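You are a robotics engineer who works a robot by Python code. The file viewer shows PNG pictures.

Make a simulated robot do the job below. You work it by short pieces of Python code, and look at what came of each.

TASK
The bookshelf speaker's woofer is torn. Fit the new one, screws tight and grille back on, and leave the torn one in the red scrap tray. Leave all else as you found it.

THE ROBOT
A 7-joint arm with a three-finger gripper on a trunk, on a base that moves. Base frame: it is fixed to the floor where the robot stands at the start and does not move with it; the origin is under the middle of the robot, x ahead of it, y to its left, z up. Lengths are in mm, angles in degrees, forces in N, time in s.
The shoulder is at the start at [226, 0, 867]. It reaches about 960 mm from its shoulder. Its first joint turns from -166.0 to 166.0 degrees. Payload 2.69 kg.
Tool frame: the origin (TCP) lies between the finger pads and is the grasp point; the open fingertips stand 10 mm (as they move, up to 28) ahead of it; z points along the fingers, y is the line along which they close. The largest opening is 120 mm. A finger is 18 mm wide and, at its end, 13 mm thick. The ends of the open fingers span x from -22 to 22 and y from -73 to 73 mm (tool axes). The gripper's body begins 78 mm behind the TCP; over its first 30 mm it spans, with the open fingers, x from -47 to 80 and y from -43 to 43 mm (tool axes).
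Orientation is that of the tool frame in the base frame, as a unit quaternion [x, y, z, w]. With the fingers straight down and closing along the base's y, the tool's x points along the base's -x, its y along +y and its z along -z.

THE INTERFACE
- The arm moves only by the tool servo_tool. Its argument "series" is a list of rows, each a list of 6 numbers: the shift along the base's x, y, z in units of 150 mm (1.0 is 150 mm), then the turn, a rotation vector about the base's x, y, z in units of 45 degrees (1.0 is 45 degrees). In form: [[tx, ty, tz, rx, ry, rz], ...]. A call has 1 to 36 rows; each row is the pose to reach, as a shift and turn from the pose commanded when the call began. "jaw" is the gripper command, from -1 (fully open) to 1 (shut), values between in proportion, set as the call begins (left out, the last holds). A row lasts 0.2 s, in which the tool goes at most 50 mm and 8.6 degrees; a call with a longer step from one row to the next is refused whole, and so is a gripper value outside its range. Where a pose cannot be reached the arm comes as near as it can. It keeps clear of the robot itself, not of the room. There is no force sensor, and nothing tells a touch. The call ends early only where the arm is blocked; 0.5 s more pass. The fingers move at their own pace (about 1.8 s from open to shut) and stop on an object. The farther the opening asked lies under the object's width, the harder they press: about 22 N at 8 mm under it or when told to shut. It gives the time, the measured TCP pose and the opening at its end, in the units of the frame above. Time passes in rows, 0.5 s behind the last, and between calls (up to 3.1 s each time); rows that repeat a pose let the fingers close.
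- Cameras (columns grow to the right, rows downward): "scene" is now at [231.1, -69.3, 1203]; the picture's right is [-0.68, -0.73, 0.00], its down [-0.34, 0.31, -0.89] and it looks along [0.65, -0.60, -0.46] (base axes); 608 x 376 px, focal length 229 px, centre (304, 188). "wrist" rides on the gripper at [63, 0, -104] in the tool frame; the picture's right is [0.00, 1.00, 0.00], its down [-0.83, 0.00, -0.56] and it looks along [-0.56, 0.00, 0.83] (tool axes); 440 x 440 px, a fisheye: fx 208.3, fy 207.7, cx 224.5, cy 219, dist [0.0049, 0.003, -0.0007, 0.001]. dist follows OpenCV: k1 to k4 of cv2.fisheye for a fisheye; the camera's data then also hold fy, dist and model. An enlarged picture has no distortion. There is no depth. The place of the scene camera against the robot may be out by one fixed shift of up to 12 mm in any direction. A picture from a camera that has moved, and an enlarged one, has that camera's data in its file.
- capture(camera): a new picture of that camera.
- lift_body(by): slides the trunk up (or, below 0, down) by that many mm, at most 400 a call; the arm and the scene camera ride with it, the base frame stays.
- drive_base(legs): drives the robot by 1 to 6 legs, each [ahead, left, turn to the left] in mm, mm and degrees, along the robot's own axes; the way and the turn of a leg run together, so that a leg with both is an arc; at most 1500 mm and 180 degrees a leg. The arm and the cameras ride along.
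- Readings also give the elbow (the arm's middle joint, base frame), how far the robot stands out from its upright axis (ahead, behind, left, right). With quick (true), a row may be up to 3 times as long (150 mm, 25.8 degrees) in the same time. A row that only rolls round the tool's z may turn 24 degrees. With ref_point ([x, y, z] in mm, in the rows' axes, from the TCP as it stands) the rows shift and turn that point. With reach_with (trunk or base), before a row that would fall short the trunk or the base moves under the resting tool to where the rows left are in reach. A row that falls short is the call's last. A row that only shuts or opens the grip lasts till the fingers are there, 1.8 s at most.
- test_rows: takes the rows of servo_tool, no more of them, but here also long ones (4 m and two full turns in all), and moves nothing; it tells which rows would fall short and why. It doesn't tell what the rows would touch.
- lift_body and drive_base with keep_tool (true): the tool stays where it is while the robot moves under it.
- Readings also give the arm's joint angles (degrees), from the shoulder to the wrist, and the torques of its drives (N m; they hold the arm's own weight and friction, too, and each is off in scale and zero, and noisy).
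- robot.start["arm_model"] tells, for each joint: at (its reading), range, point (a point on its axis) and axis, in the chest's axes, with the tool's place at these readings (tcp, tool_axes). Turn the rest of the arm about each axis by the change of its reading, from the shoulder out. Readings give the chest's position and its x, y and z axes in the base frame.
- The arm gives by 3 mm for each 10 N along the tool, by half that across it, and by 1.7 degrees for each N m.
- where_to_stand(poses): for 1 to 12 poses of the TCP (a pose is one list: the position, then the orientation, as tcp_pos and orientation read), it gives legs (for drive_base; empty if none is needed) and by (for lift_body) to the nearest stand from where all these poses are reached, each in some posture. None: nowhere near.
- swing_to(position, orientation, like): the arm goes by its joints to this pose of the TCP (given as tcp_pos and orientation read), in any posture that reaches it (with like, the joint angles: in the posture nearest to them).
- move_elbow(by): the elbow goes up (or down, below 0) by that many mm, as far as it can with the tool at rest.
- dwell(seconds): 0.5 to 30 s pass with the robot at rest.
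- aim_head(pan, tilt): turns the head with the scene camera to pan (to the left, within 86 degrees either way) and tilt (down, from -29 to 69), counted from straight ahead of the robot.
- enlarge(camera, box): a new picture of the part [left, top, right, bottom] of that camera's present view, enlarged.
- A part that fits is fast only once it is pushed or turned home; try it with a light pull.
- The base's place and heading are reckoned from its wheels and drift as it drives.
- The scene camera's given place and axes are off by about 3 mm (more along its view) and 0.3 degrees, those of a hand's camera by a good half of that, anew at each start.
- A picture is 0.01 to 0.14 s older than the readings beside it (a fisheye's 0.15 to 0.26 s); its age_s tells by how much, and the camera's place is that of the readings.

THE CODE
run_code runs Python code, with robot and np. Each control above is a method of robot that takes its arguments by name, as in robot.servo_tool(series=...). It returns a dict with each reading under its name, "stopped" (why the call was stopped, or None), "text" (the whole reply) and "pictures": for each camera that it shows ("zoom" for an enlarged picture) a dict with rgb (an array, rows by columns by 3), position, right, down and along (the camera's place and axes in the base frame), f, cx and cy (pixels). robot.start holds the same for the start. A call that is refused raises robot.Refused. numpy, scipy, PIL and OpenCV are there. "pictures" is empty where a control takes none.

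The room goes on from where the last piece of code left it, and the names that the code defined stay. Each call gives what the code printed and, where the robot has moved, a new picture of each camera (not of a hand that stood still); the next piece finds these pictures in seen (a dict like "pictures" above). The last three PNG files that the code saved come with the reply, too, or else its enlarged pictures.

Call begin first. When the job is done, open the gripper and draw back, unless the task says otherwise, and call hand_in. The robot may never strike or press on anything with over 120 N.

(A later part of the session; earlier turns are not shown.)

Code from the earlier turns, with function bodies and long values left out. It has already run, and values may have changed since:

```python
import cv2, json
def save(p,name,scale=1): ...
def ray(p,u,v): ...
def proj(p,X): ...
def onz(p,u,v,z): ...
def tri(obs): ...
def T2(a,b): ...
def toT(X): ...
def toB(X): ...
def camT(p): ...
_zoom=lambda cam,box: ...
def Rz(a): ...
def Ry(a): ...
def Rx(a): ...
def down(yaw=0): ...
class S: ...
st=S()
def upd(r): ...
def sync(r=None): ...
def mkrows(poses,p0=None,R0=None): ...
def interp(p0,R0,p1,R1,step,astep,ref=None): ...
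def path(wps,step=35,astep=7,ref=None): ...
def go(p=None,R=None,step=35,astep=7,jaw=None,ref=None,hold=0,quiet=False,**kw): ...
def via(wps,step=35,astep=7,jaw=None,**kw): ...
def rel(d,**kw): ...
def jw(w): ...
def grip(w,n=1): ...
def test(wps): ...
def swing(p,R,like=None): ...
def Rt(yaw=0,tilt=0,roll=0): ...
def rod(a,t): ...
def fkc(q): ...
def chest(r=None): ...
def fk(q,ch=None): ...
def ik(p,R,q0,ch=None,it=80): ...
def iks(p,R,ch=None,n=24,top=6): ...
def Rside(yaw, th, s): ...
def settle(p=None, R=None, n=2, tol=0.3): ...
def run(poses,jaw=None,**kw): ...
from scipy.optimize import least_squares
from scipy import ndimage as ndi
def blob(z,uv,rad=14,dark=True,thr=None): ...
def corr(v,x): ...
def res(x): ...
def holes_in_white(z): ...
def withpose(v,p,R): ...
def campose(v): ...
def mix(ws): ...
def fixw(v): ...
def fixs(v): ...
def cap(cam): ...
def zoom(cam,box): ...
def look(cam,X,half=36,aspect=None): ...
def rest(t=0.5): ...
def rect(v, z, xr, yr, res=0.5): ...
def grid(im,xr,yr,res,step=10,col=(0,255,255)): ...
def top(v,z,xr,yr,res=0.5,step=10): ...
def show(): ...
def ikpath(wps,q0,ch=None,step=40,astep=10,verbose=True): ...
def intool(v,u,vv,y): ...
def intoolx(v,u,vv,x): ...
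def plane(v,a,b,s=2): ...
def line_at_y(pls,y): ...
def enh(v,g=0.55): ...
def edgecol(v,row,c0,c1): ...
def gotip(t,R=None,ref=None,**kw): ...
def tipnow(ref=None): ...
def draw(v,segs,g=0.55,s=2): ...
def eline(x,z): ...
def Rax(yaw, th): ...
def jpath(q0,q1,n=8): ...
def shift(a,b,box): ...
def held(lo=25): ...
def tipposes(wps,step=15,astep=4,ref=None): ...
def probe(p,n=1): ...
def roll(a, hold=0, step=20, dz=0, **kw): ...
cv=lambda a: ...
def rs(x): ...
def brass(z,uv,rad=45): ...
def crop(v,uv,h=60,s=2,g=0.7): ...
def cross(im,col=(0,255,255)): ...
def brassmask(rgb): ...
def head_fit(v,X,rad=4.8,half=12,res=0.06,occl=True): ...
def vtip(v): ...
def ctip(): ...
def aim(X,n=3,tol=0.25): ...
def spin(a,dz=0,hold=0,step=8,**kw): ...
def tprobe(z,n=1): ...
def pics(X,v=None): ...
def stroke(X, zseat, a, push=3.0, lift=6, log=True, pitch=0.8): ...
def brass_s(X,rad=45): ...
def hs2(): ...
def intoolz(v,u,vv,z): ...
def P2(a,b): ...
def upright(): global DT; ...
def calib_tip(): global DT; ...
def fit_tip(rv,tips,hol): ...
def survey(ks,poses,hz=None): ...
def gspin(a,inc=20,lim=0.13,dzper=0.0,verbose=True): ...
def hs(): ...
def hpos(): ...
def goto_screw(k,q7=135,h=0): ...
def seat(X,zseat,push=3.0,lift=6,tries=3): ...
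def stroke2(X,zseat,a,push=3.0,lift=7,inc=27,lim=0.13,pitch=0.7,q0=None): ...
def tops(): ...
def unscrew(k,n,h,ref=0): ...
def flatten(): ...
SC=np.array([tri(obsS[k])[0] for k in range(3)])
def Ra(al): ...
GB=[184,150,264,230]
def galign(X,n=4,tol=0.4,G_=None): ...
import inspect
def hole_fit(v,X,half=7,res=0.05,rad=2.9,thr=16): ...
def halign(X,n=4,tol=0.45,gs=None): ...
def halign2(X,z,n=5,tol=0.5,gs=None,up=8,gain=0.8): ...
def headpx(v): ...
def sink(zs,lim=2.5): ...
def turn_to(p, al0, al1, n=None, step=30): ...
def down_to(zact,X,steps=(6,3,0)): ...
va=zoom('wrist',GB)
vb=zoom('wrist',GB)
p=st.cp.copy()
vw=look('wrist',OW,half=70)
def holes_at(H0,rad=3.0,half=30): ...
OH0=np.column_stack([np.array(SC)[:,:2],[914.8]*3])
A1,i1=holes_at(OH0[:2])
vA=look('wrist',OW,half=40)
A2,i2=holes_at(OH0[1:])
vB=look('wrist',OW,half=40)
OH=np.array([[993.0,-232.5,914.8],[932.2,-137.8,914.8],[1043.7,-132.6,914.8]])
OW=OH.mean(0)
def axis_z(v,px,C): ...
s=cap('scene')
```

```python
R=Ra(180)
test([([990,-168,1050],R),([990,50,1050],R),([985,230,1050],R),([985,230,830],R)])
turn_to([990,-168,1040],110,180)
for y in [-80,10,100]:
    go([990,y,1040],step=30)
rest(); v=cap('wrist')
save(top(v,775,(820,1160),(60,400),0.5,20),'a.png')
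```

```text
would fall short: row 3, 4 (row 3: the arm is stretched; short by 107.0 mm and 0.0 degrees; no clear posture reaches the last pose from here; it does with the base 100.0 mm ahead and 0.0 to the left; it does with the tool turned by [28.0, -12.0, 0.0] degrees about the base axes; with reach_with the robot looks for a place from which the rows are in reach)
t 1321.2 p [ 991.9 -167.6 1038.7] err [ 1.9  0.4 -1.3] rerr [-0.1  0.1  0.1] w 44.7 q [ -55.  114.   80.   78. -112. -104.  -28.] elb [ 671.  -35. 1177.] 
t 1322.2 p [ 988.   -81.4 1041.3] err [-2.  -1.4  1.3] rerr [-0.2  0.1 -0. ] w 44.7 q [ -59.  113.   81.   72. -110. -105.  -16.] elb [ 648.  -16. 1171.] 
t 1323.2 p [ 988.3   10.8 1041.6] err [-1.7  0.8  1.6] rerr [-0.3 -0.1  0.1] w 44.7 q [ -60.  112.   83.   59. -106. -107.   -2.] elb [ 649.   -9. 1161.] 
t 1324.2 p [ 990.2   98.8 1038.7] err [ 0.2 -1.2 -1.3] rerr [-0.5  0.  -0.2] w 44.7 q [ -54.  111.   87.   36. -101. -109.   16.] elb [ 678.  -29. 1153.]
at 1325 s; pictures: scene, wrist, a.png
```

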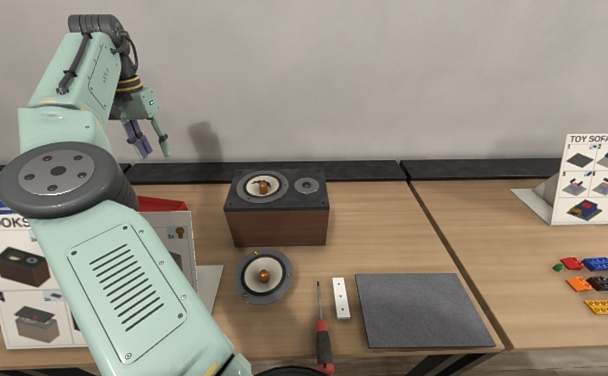

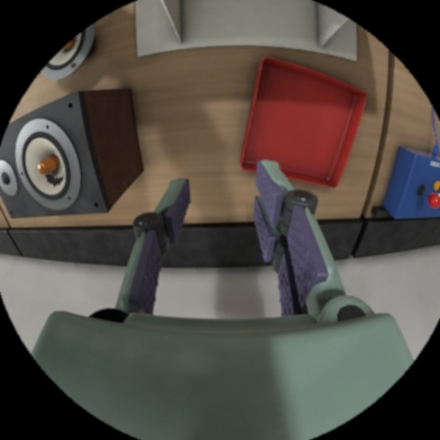

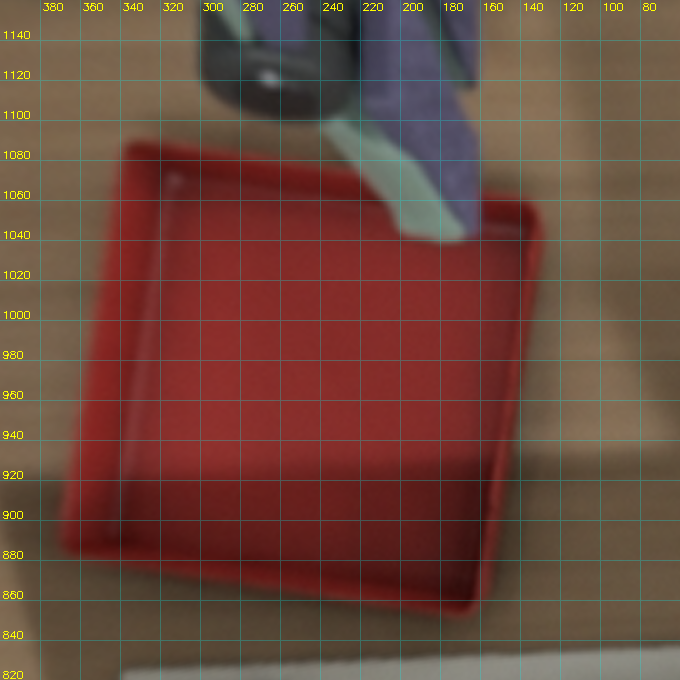

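```python
go([990,-168,1040],step=35)
print(st.r['text'])
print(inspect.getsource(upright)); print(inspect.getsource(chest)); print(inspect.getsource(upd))
```

```text
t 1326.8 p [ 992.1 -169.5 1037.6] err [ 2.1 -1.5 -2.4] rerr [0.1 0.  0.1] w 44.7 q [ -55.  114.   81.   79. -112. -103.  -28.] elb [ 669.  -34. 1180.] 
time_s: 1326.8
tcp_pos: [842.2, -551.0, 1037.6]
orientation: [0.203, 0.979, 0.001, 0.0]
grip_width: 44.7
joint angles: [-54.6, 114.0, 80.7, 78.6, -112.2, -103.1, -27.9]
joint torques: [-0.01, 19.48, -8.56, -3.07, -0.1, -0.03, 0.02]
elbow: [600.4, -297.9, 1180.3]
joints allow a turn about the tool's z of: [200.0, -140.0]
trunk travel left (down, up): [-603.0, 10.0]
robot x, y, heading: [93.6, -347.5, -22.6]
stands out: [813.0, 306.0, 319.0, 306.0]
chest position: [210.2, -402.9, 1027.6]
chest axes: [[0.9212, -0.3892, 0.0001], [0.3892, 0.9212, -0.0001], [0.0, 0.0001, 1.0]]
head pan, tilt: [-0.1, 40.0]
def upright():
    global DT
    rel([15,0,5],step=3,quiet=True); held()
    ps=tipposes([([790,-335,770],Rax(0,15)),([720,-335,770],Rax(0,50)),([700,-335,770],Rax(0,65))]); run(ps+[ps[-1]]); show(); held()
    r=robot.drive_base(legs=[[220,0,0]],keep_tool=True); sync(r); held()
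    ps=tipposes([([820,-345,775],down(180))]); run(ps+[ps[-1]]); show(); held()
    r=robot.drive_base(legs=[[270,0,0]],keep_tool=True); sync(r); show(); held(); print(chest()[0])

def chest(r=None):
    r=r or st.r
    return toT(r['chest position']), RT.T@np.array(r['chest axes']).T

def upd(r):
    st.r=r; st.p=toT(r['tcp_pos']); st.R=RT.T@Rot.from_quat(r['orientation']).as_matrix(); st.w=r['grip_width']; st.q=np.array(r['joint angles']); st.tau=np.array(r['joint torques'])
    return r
at 1327 s; pictures: scene, wrist
```

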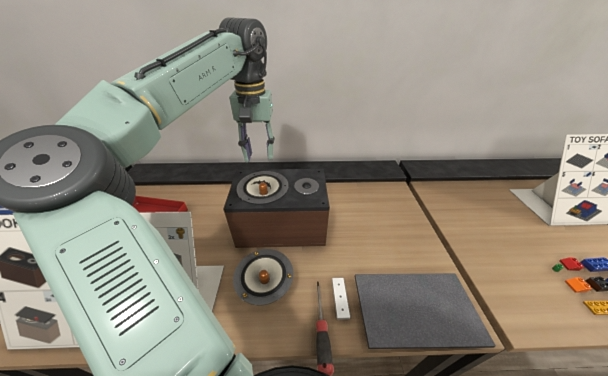

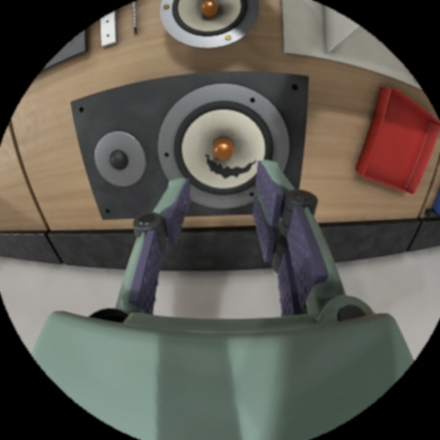

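```python
r=robot.aim_head(pan=80,tilt=55); sync(r); s1=cap('scene')
r=robot.aim_head(pan=45,tilt=62); sync(r); s2=cap('scene')
save(np.vstack([enh(s1),enh(s2)]),'a.png',1.5)
r=robot.aim_head(pan=0,tilt=40); sync(r)
```

```text
at 1332 s; pictures: scene, wrist, a.png
```

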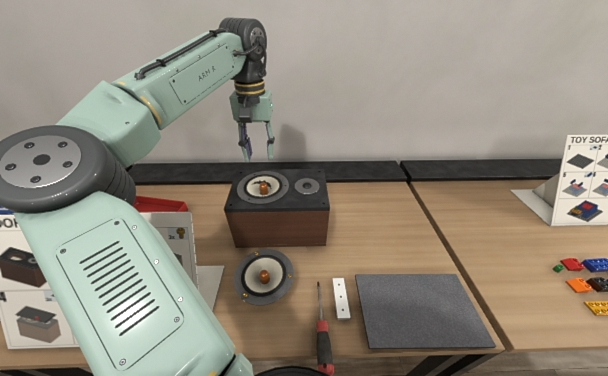

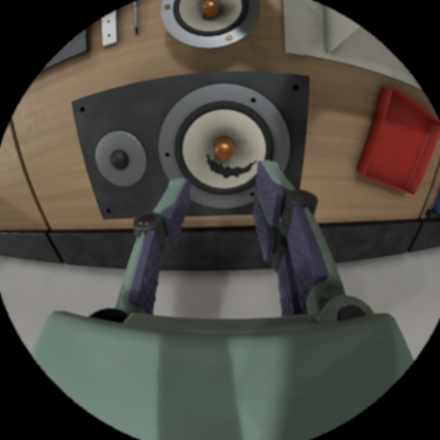

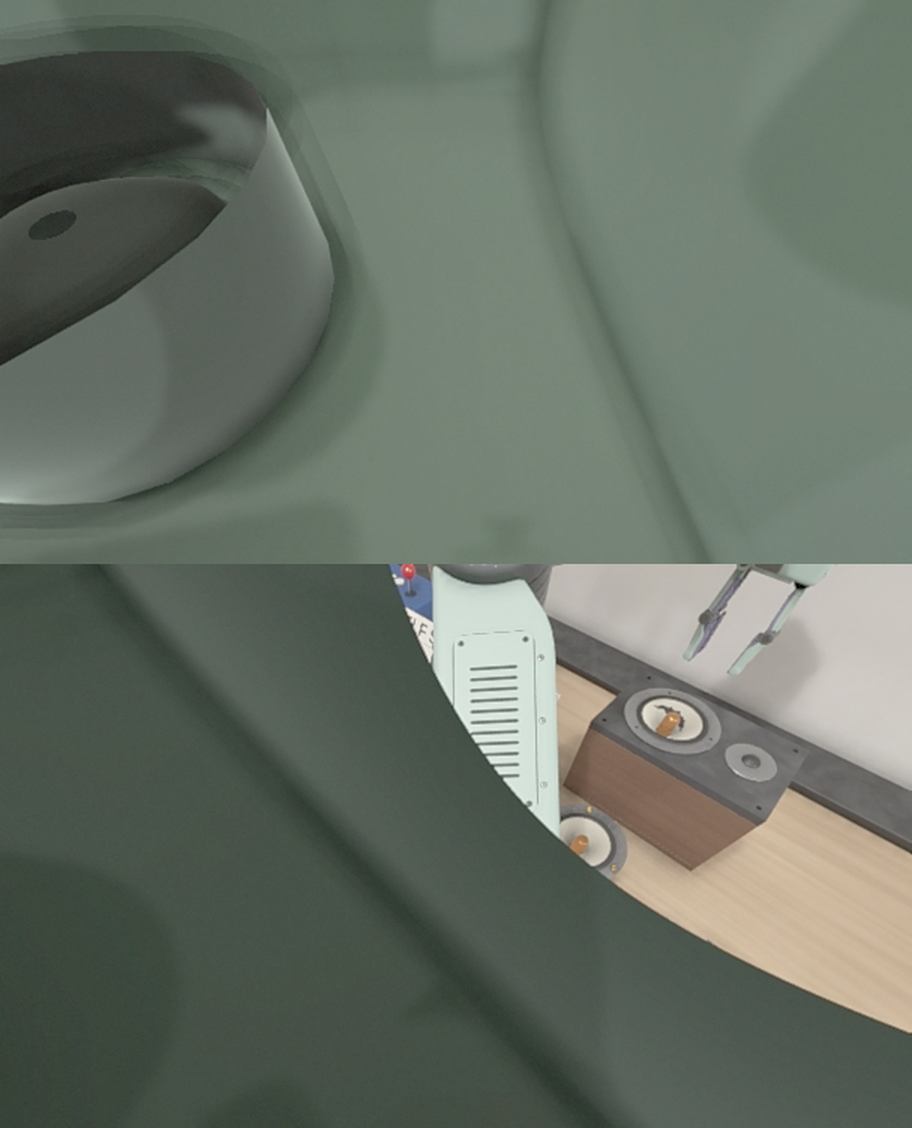

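```python
r=robot.drive_base(legs=[[2,220,0]]); sync(r); show(); print(r['stopped'],chest()[0],r['robot x, y, heading'])
R=Ra(180)
test([([970,100,1030],R),([970,248,1030],R),([970,248,830],R)])
```

```text
t 1334.2 p [ 988.2   51.4 1037.8] err [0. 0. 0.] rerr [0. 0. 0.] w 44.7 q [ -55.  114.   81.   78. -112. -103.  -28.] elb [ 667.  183. 1182.] 
None [ 351.72  -66.57 1027.4 ] [181.1, -155.7, -22.8]
every row is in reach
at 1334 s; pictures: scene, wrist
```

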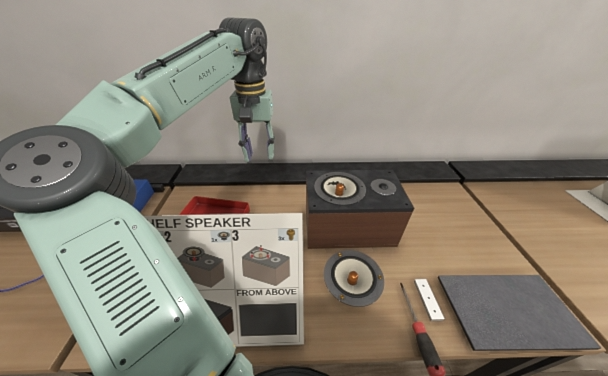

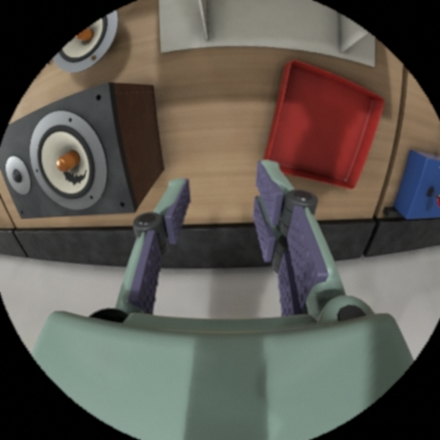

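```python
R=Ra(110)
turn_to([970,248,1030],180,110); rest(); vt1=cap('wrist')
for z in [960,900]:
    go([970,248,z],step=25)
rest(); vt2=cap('wrist'); s=cap('scene')
E=toT(st.r['elbow']); Wr=st.p-st.R[:,2]*0; print(E)
save(np.hstack([top(vt1,775,(820,1120),(100,400),0.5,20),top(vt2,775,(820,1120),(100,400),0.5,20)]),'a.png')
```

```text
t 1336.7 p [ 970.   247.9 1029.7] err [ 0.  -0.1 -0.3] rerr [ 0.   0.1 -0.1] w 44.7 q [ -64.  107.   77.   63. -100. -109.   68.] elb [ 631.  227. 1143.] 
t 1338.2 p [971.3 249.  959.5] err [ 1.3  1.  -0.5] rerr [0.2 0.1 0. ] w 44.7 q [ -66.  101.   79.   70.  -97. -104.   65.] elb [ 623.  244. 1107.] 
t 1339.2 p [973.4 246.7 897.2] err [ 3.4 -1.3 -2.8] rerr [0.1 0.2 0. ] w 44.7 q [-68.  97.  82.  74. -94. -99.  63.] elb [ 615.  253. 1074.] 
[ 617.15  254.39 1073.8 ]
at 1340 s; pictures: scene, wrist, a.png
```

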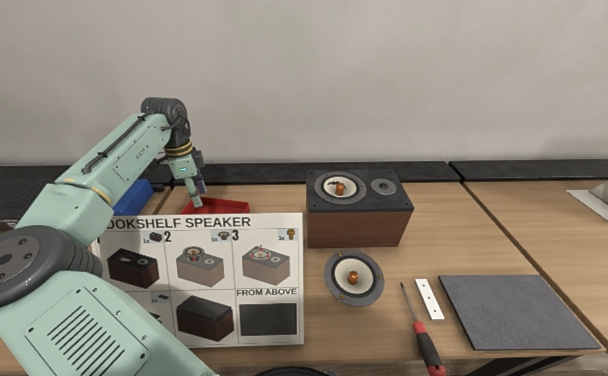

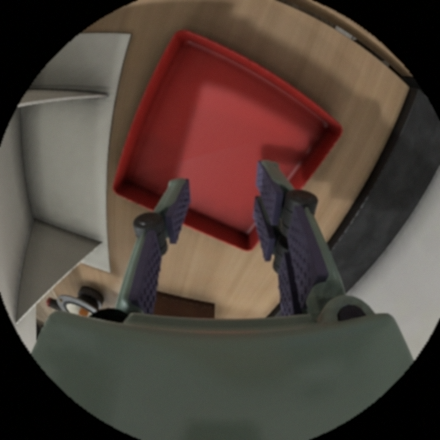

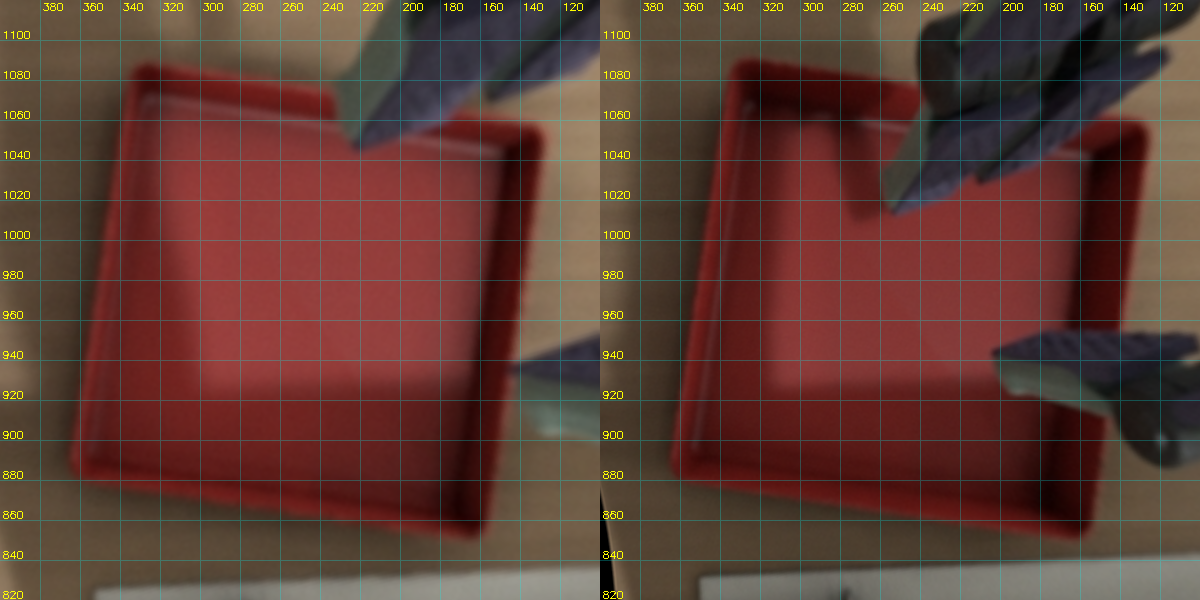

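```python
print(fk(st.q)[2].round(0))
r=robot.move_elbow(by=110); sync(r); show(); print(fk(st.q)[2].round(0))
```

```text
[[ 453.  -65. 1127.]
 [ 453.  -65. 1027.]
 [ 493.   35. 1039.]
 [ 618.  254. 1073.]
 [ 734.  276. 1094.]
 [ 974.  248. 1133.]
 [ 974.  248. 1063.]]
t 1340.9 p [973.7 247.  897.3] err [0. 0. 0.] rerr [0. 0. 0.] w 44.7 q [ -65.  118.  113.   74. -124.  -79.   70.] elb [ 618.  215. 1188.] 
[[ 452.  -65. 1128.]
 [ 452.  -65. 1028.]
 [ 492.   21. 1079.]
 [ 617.  216. 1185.]
 [ 733.  246. 1182.]
 [ 973.  247. 1133.]
 [ 973.  247. 1063.]]
at 1341 s; pictures: scene, wrist
```

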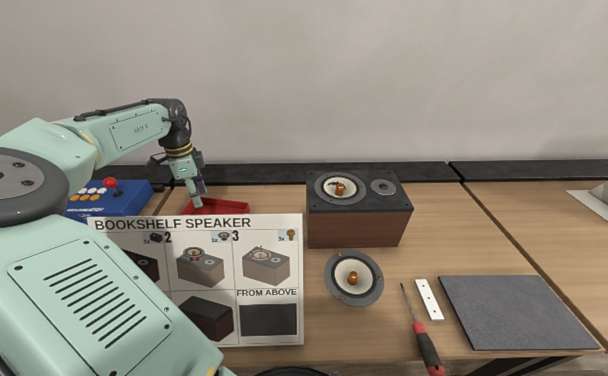

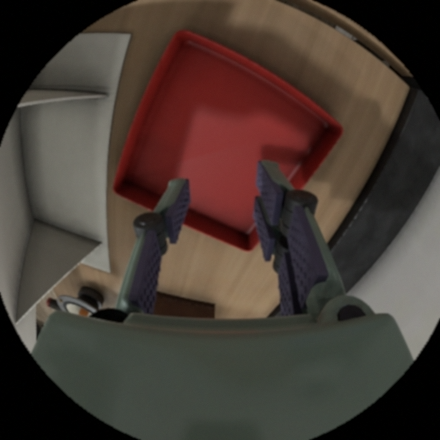

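```python
go([972,247,1020],step=30)
turn_to([OW[0],OW[1],1010],110,180)
go([OW[0],OW[1],990],hold=1,jaw=jw(60)); rest()
def circ_fit(v,C,r,z,res=0.2,span=6,sign=0):
    # radial edge search around a circle of radius r at height z
    ang=np.radians(np.arange(0,360,3)); rs=np.arange(r-span,r+span,res); pts=[]
    g=cv2.GaussianBlur(v['rgb'],(0,0),0.8).astype(np.float32).mean(2)
    for a in ang:
        P=np.column_stack([C[0]+rs*np.cos(a),C[1]+rs*np.sin(a),np.full_like(rs,z)]); px=proj(v,P)
        if px.min()<2 or px[:,0].max()>g.shape[1]-3 or px[:,1].max()>g.shape[0]-3: continue
        val=ndi.map_coordinates(g,[px[:,1],px[:,0]],order=1); d=np.gradient(ndi.gaussian_filter1d(val,1.5))
        d=np.abs(d) if sign==0 else sign*d; i=d.argmax()
        if d[i]>2: pts.append(P[i,:2])
    pts=np.array(pts); f=least_squares(lambda x:np.linalg.norm(pts-x[:2],axis=1)-x[2],[C[0],C[1],r],loss='cauchy',f_scale=0.3)
    return f.x,(np.abs(f.fun)<0.5).sum()
v=look('wrist',OW,half=70)
x,n=circ_fit(v,OW,46.5,915.5,span=8,sign=-1); print(x.round(2),n)
save(top(v,914.8,(900,1080),(-260,-80),0.25,10),'a.png')
```

```text
t 1342.3 p [ 968.6  245.2 1024.5] err [-3.4 -1.8  4.5] rerr [-0.1  0.   0. ] w 44.7 q [ -65.  116.   90.   65. -113. -100.   69.] elb [ 618.  218. 1181.] 
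t 1345.5 p [ 988.1 -169.  1011.1] err [-1.5 -1.4  1.1] rerr [ 0.2 -0.4  0.2] w 44.7 q [ -33.  114.   83.   82. -113.  -99.  -52.] elb [ 745.   85. 1172.] 
t 1346.3 p [ 986.6 -168.5  990.8] err [-3.  -0.8  0.8] rerr [ 0.1 -0.4  0.2] w 59.6 q [ -34.  113.   84.   85. -112.  -97.  -53.] elb [ 745.   93. 1171.] 
[ 989.23 -171.1    45.98] 109
at 1347 s; pictures: scene, wrist, a.png
```

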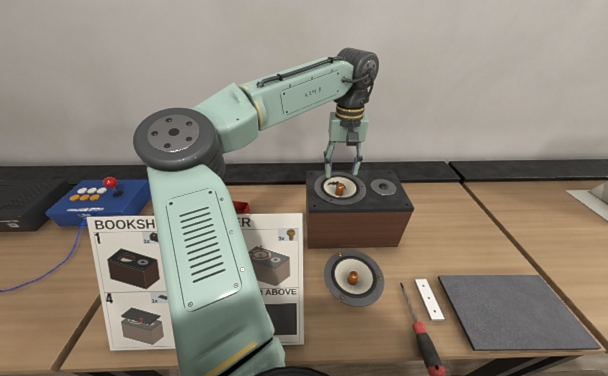

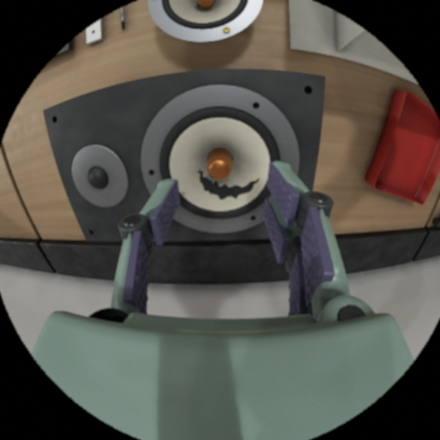

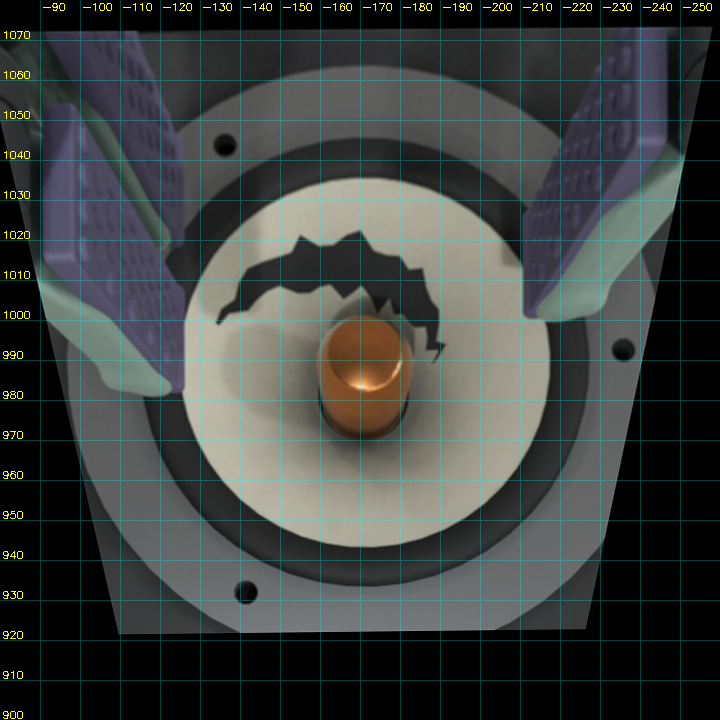

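```python
OW2=np.array([989.2,-171.1,914.8]); GP_=np.array([-1.7,0.2])
R=Ra(180); tgt=OW2-R@np.r_[GP_,0]; tgt[2]=958
go(tgt+[1.5,0,0],R,step=10,hold=1,jaw=jw(31)); rest()
WB=[130,60,320,250]
def wfit(C,z=915.5):
    v=zoom('wrist',WB); x,n=circ_fit(v,C,46.0,z,span=6,sign=-1); t=v['tR'].T@(np.r_[x[:2],z]-v['tp'])
    print('   centre',x.round(2),n,'in tool',t.round(2),'tp',v['tp'].round(1)); return v,x,t
for i in range(3):
    v,x,t=wfit(OW2); e=t[:2]-GP_
    if np.linalg.norm(e)<0.7: break
    d=v['tR']@np.r_[e,0]; rel([0.8*d[0],0.8*d[1],-1],step=3,hold=1,quiet=True); rest()
s=look('scene',OW2,half=22)
save(enh(v),'a.png',1.5); save(enh(s),'b.png',1.5)
```

```text
t 1348.0 p [ 986.3 -172.4  961.2] err [-2.7 -1.1  3.2] rerr [ 0.1 -0.3  0.2] w 30.7 q [ -34.  111.   86.   88. -110.  -94.  -54.] elb [ 750.   97. 1159.] 
   centre [ 989.55 -170.93   46.19] 91 in tool [-3.08  1.09 45.68] tp [ 986.2 -172.2  961.2]
   centre [ 987.68 -171.44   45.92] 90 in tool [-1.74  0.16 43.68] tp [ 985.7 -171.7  959.2]
at 1350 s; pictures: scene, wrist, a.png, b.png
```

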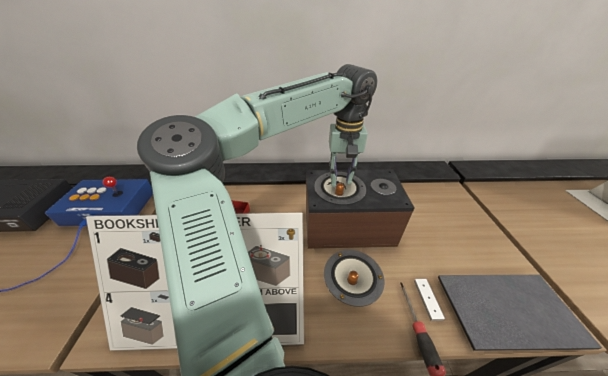

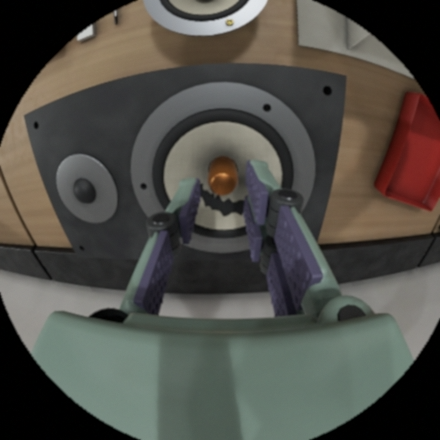

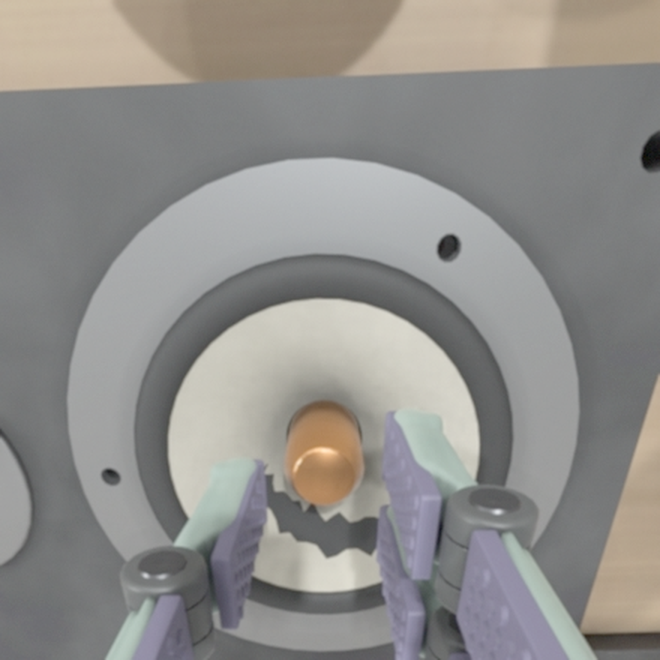

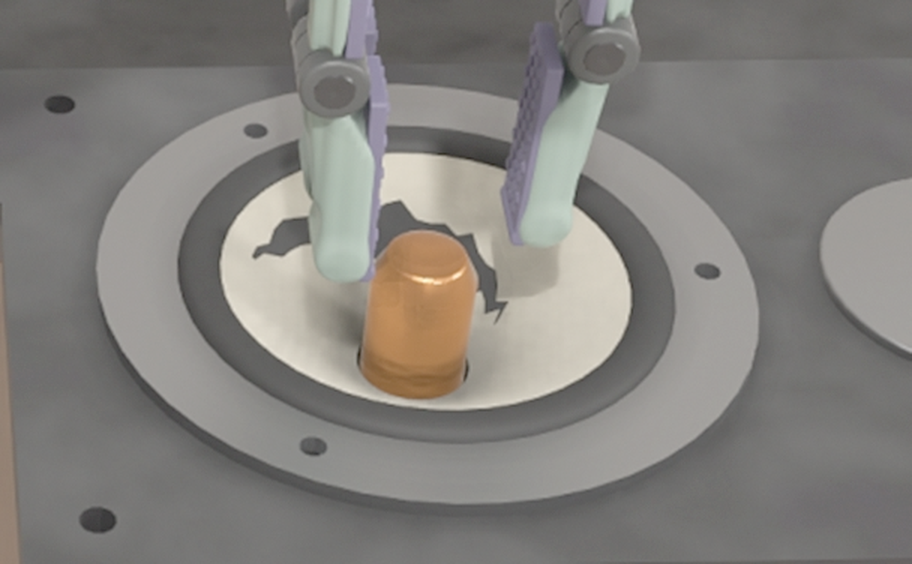

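```python
log=[]
p=st.cp.copy()
for z in [948,942,938,936,934,932,930,928,926]:
    p[2]=z; go(p,step=3,hold=1,quiet=True); rest(); v=cap('wrist')
    log.append((z,v['tp'][2],*st.tau[1:6])); print(z,v['tp'].round(1),st.tau[1:6],st.w)
    if len(log)>2 and abs(st.tau[1]-np.mean([l[2] for l in log[:3]]))>2.0: break
v,x,t=wfit(OW2)
s=look('scene',OW2,half=22)
save(enh(v),'a.png',1.5); save(enh(s),'b.png',1.5)
```

```text
948 [ 986.3 -170.7  950.8] [19.89 -8.82 -2.8  -0.02 -0.04] 30.7
942 [ 987.2 -170.4  944.4] [19.27 -8.98 -2.91 -0.01 -0.03] 30.7
938 [ 987.2 -169.6  940.6] [20.25 -9.02 -2.79  0.01 -0.02] 30.7
936 [ 987.5 -171.   939.2] [20.02 -9.09 -2.63  0.02 -0.01] 30.7
934 [ 987.2 -170.9  935.9] [19.98 -9.05 -2.75  0.   -0.02] 30.7
932 [ 986.3 -171.9  934.1] [19.95 -9.09 -2.6  -0.01 -0.03] 30.7
930 [ 986.3 -169.   933.1] [19.48 -8.58 -2.3  -0.14 -0.05] 30.7
928 [ 987.  -170.3  932.7] [17.43 -6.95 -1.8  -0.25 -0.03] 30.7
   centre [ 988.52 -170.96   45.83] 76 in tool [-1.38 -0.83 17.19] tp [ 987.  -170.3  932.7]
at 1359 s; pictures: scene, wrist, a.png, b.png
```

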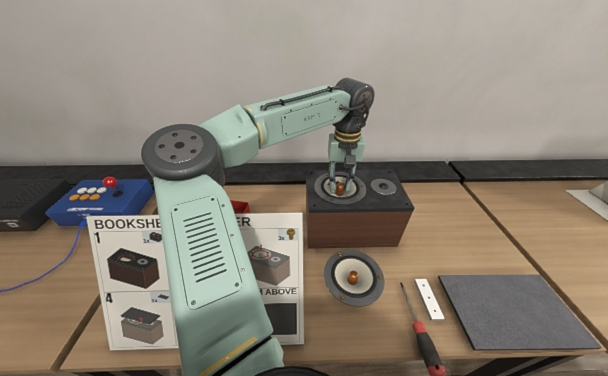

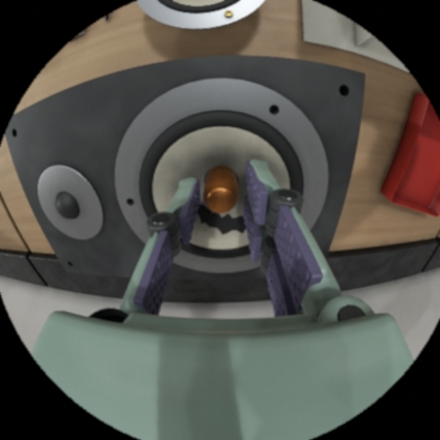

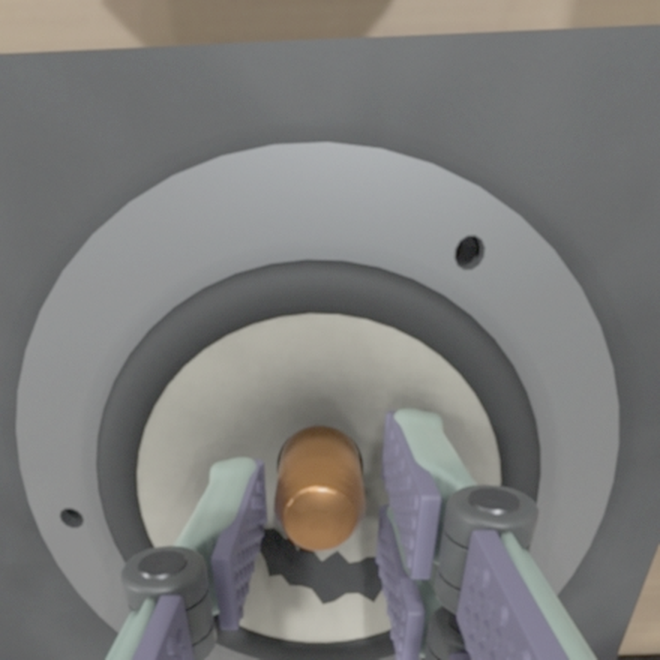

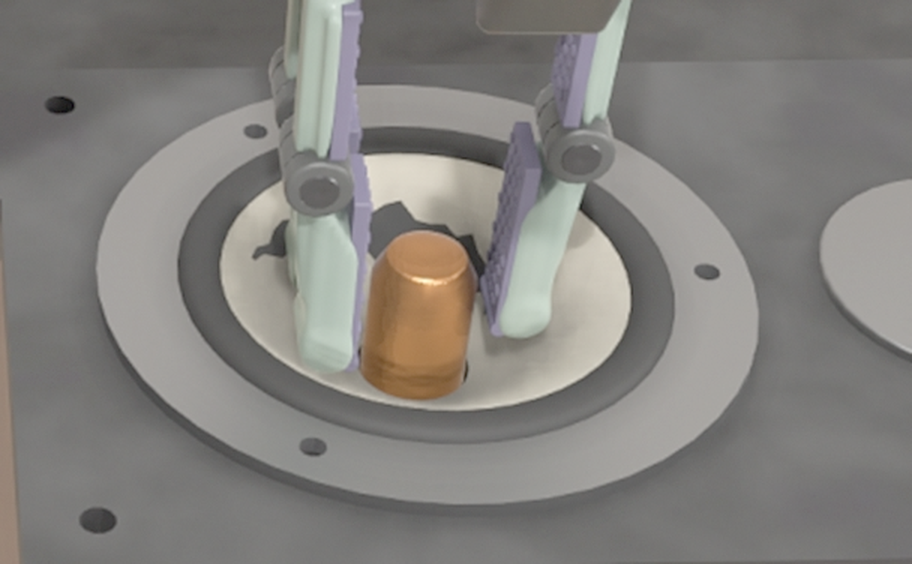

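```python
p=st.cp.copy(); p[2]=933; p[1]-=0.6; go(p,step=2,hold=1); rest(); t0=st.tau.copy()
grip(0,6); rest(); v0_,x,t=wfit(OW2); print(st.tau)
for dz in [2,2,2,2]:
    rel([0,0,dz],step=1,hold=1,quiet=True); rest(); print(st.cp.round(1),st.p.round(1),(st.tau-t0).round(2),st.w)
v=zoom('wrist',WB); s=look('scene',OW2,half=22)
save(np.hstack([enh(v0_),enh(v)]),'a.png',1.5); save(enh(s),'b.png',1.5)
```

```text
t 1359.6 p [ 987.1 -171.5  934.2] err [-3.  -0.4  1.2] rerr [ 0.3 -0.2  0.2] w 30.7 q [ -34.  109.   88.   89. -108.  -93.  -55.] elb [ 751.  102. 1142.] 
t 1361.9 p [ 987.  -171.4  934.3] err [-3.1 -0.2  1.3] rerr [ 0.3 -0.2  0.2] w 23.7 q [ -34.  109.   88.   89. -108.  -93.  -55.] elb [ 751.  102. 1142.] 
   centre [ 988.48 -170.93   45.97] 82 in tool [-1.62  0.27 19.44] tp [ 986.8 -171.3  934.9]
[ 0.58 19.79 -9.46 -2.39 -0.09  0.23  0.  ]
[ 990.1 -171.2  935. ] [ 987.2 -171.   935.5] [ 0.05  2.87 -2.25 -0.65  0.    0.02  0.  ] 23.7
[ 990.1 -171.2  937. ] [ 987.2 -170.5  937.4] [ 0.08  2.52 -2.28 -0.6   0.    0.    0.01] 23.7
[ 990.1 -171.2  939. ] [ 987.7 -171.8  942.8] [ 0.06  2.14 -2.37 -0.74  0.01  0.01  0.  ] 23.7
[ 990.1 -171.2  941. ] [ 988.1 -171.9  943.4] [ 0.14  2.72 -2.29 -0.81  0.    0.    0.01] 23.7
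at 1367 s; pictures: scene, wrist, a.png, b.png
```

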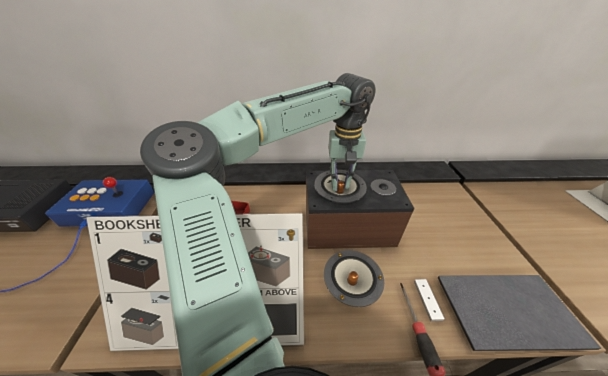

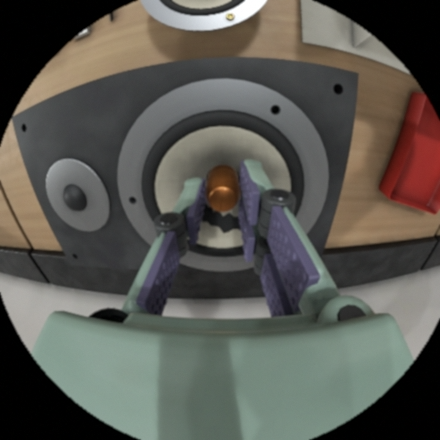

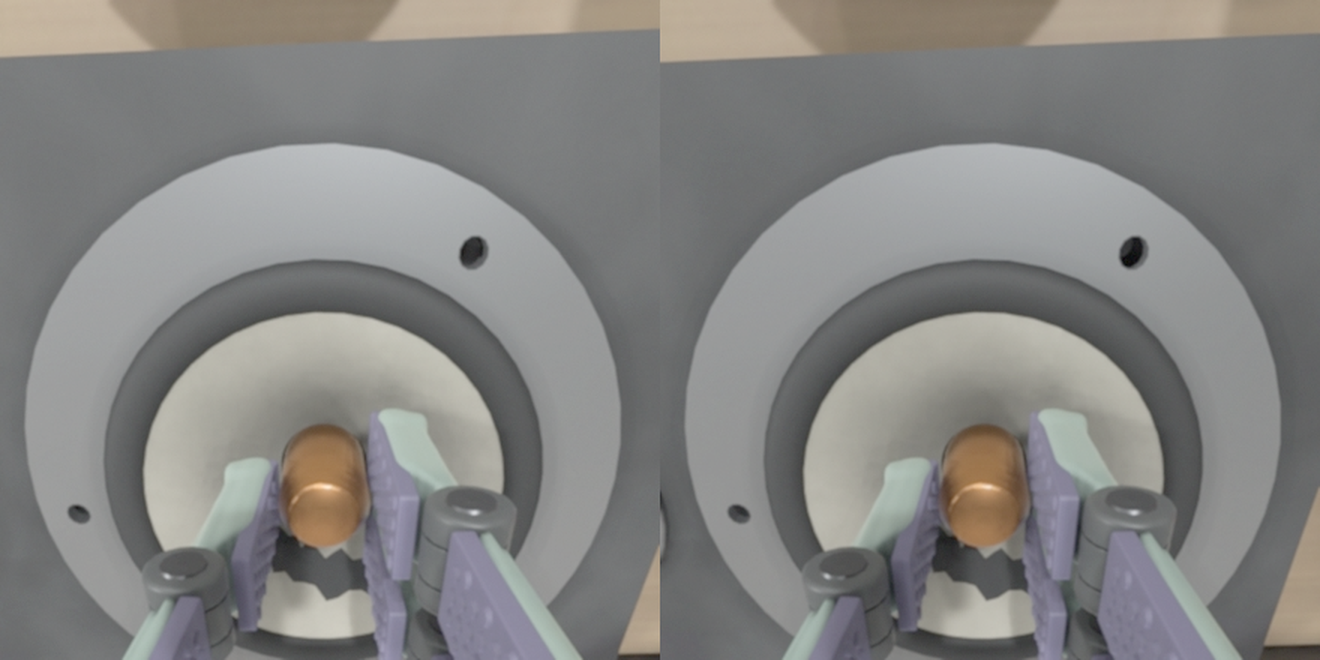

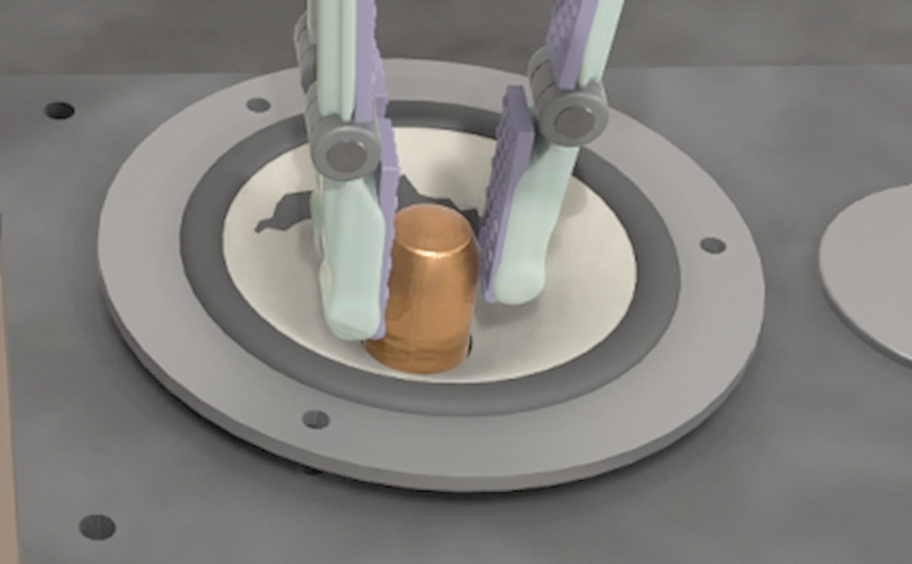

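```python
ims=[]
for dz in [12,20,20]:
    rel([0,0,dz],step=4,hold=1,quiet=True); rest(); print(st.cp.round(1),st.p.round(1),(st.tau-t0).round(2),st.w); held(22)
    if abs((st.tau-t0)[1])>5: break
s=look('scene',OW2+[0,0,25],half=30); v=zoom('wrist',WB)
save(enh(v),'a.png',1.5); save(enh(s),'b.png',1.5)
```

```text
[ 990.1 -171.2  953. ] [ 987.5 -170.8  955. ] [ 0.16  2.39 -2.21 -0.87  0.01  0.01 -0.01] 23.7
[ 990.1 -171.2  973. ] [ 987.5 -172.2  975. ] [ 0.22  2.33 -2.15 -1.02  0.    0.01  0.  ] 23.7
[ 990.1 -171.2  993. ] [ 988.7 -171.3  995.8] [ 0.24  2.32 -1.64 -1.26  0.03  0.04 -0.01] 23.7
at 1373 s; pictures: scene, wrist, a.png, b.png
```

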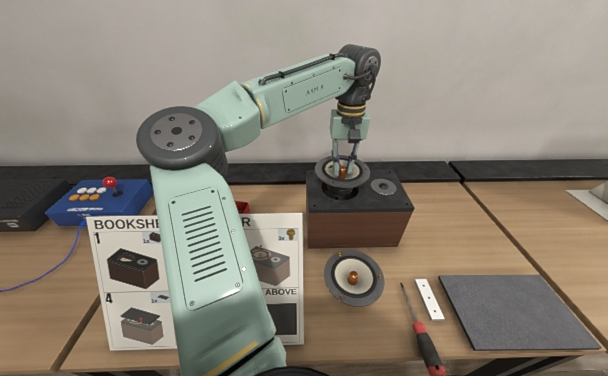

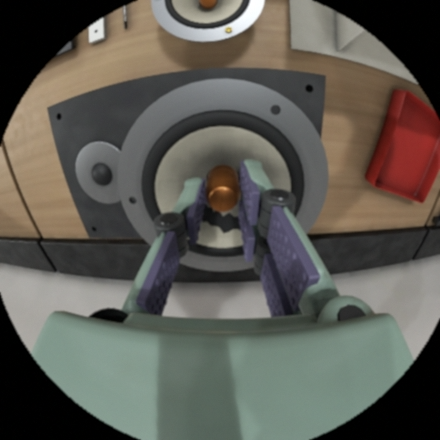

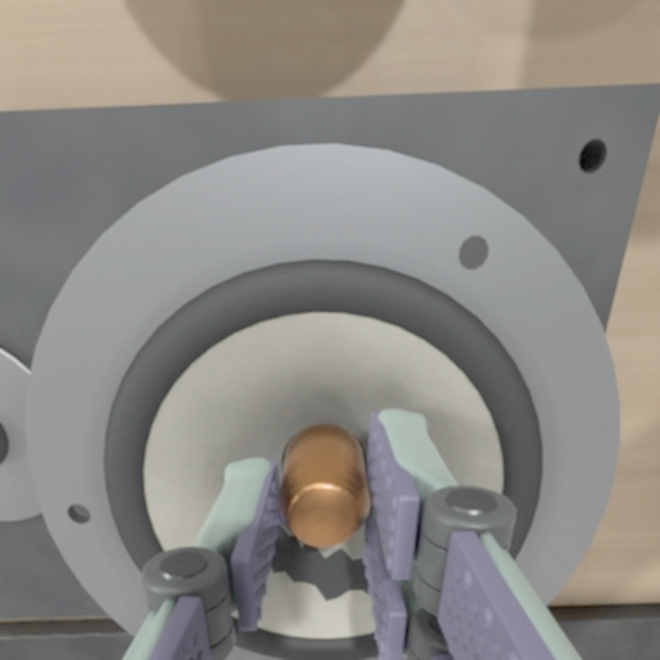

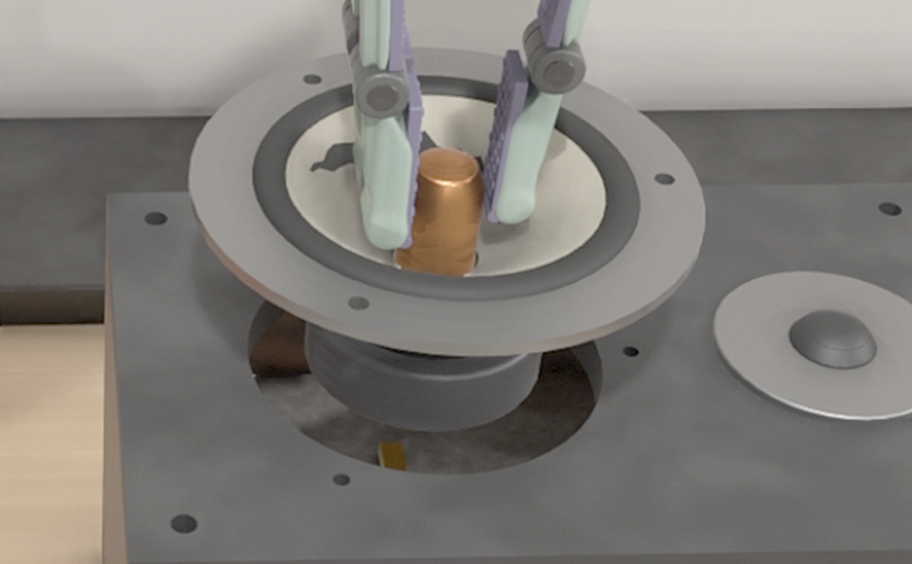

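```python
for dz in [20,20]:
    rel([0,0,dz],step=5,hold=1,quiet=True); rest(); print(st.cp.round(1),st.p.round(1),(st.tau-t0).round(2),st.w); held(22)
s=look('scene',OW2+[0,0,35],half=32)
save(enh(s,0.5),'b.png',1.5)
```

```text
[ 990.1 -171.2 1013. ] [ 989.5 -170.9 1016.7] [ 0.14  2.51 -1.62 -1.33  0.03  0.02  0.  ] 23.7
[ 990.1 -171.2 1033. ] [ 987.9 -170.5 1035.6] [ 0.11  2.1  -1.37 -1.23  0.01  0.03  0.01] 23.7
at 1376 s; pictures: scene, wrist, b.png
```

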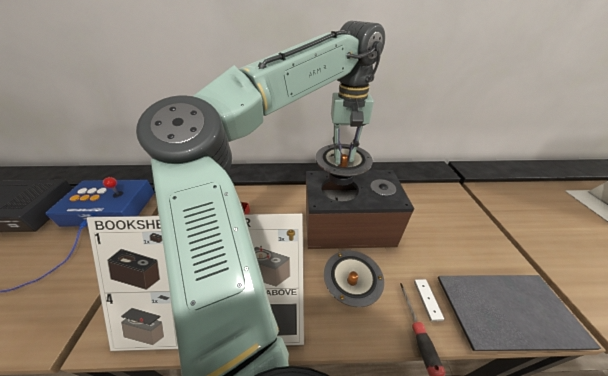

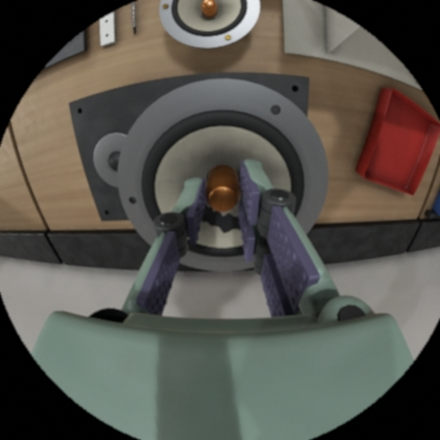

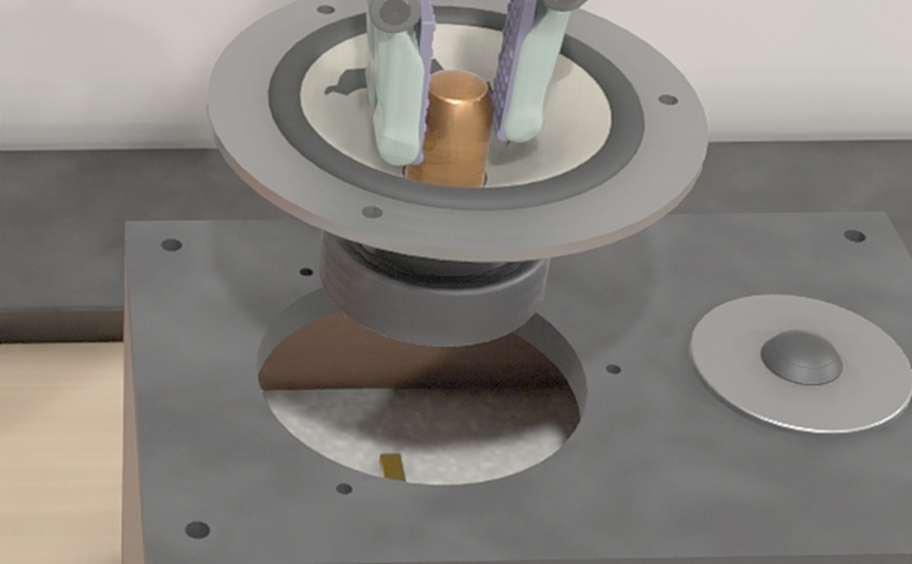

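```python
def smooth(p1,al0,al1,n):
    p0=st.cp.copy(); p1=np.array(p1,float); s=np.linspace(0,1,n+1)[1:]; s=s*s*(3-2*s)
    return run([(p0+(p1-p0)*u,Ra(al0+(al1-al0)*u)) for u in s])
smooth([972,246,1020],180,125,34); show(); held(22)
smooth([970,246,900],125,125,14); show(); held(22); rest()
print(fk(st.q)[2].round(0))
v=zoom('wrist',WB); save(enh(v),'a.png',1.2)
```

```text
t 1383.1 p [ 969.5  246.5 1021.3] err [-2.5  0.5  1.3] rerr [-0.2  0.1  0.3] w 23.7 q [ -64.  106.   76.   65.  -99. -109.   51.] elb [ 628.  229. 1134.] 
t 1386.3 p [966.3 246.3 902.7] err [-3.7  0.3  2.7] rerr [-0.2  0.2  0.3] w 23.7 q [ -68.   97.   81.   75.  -95. -100.   48.] elb [ 611.  257. 1072.] 
[[ 452.  -66. 1126.]
 [ 452.  -66. 1026.]
 [ 490.   35. 1038.]
 [ 611.  256. 1073.]
 [ 728.  277. 1096.]
 [ 967.  248. 1138.]
 [ 967.  247. 1068.]]
at 1387 s; pictures: scene, wrist, a.png
```

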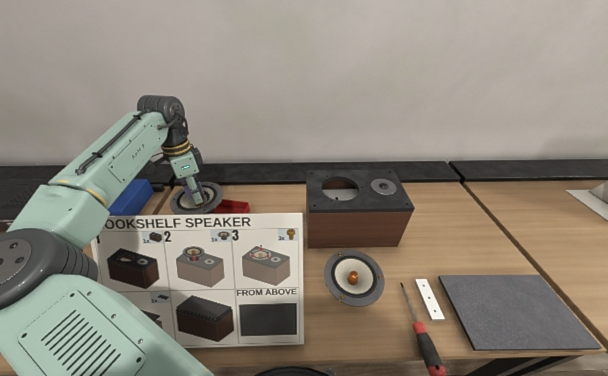

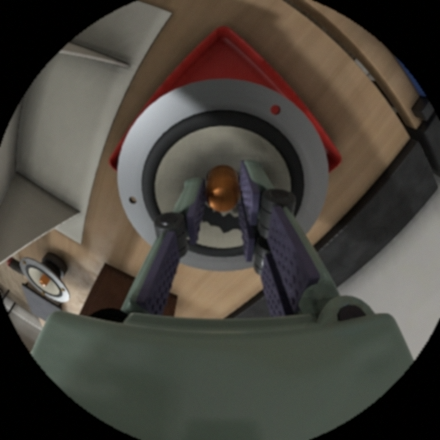

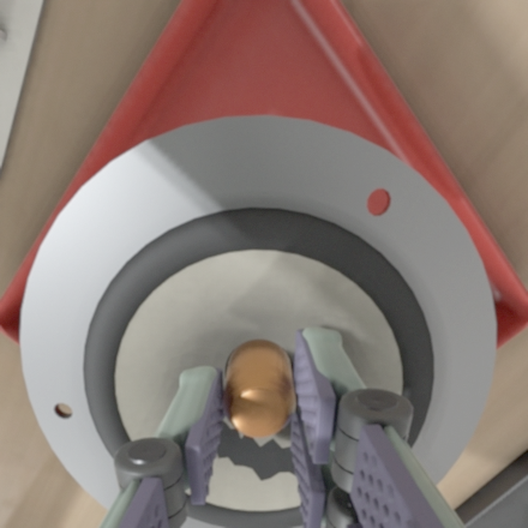

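```python
R=st.cR.copy()
r=robot.move_elbow(by=110); sync(r); show(); held(22)
go([971,246,870],R,step=8); held(22)
go([971,246,845],R,step=6,hold=1); rest(); print(fk(st.q)[2].round(0)); t1=st.tau.copy()
p=st.cp.copy()
for z in np.arange(839,821,-2.):
    p[2]=z; go(p,step=3,hold=1,quiet=True); rest(); d=st.tau-t1; print(z,st.p.round(1),d.round(2),st.w)
    if d[1]<-1.8: break
v=zoom('wrist',WB); save(enh(v),'a.png',1.2)
```

```text
t 1388.0 p [967.8 248.1 902. ] err [0. 0. 0.] rerr [0. 0. 0.] w 23.7 q [ -66.  118.  111.   76. -123.  -79.   55.] elb [ 609.  219. 1188.] 
t 1389.5 p [970.8 242.2 871. ] err [-0.2 -3.8  1. ] rerr [-0.2  0.1 -0.2] w 23.7 q [ -67.  111.  105.   77. -114.  -82.   51.] elb [ 610.  239. 1146.] 
t 1391.0 p [969.9 244.7 846.2] err [-1.1 -1.3  1.2] rerr [ 0.1  0.1 -0.2] w 23.7 q [ -67.  109.  106.   78. -112.  -80.   50.] elb [ 612.  240. 1132.] 
[[ 453.  -65. 1126.]
 [ 453.  -65. 1026.]
 [ 491.   30. 1061.]
 [ 613.  241. 1132.]
 [ 732.  264. 1124.]
 [ 971.  243. 1080.]
 [ 971.  243. 1010.]]
839.0 [971.9 244.1 838.7] [ 0.    0.33  0.05  0.2  -0.01 -0.01 -0.01] 23.7
837.0 [970.3 244.4 836.6] [ 0.05  0.4  -0.09  0.21  0.   -0.01 -0.02] 23.7
835.0 [970.5 244.  834.2] [ 0.12  0.53  0.08  0.21 -0.02  0.    0.01] 23.7
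833.0 [971.8 242.4 833.9] [ 0.05  0.74 -0.17  0.26 -0.01  0.    0.  ] 23.7
831.0 [971.2 243.  830.9] [ 0.07  0.53  0.08  0.28  0.01 -0.01  0.01] 23.7
829.0 [971.3 243.3 830.5] [ 0.3  -0.59  0.53  0.89 -0.07  0.08  0.  ] 23.7
827.0 [970.5 244.  830.6] [-0.64 -4.44  3.55  2.13 -0.16 -0.55  0.  ] 23.7
at 1399 s; pictures: scene, wrist, a.png
```

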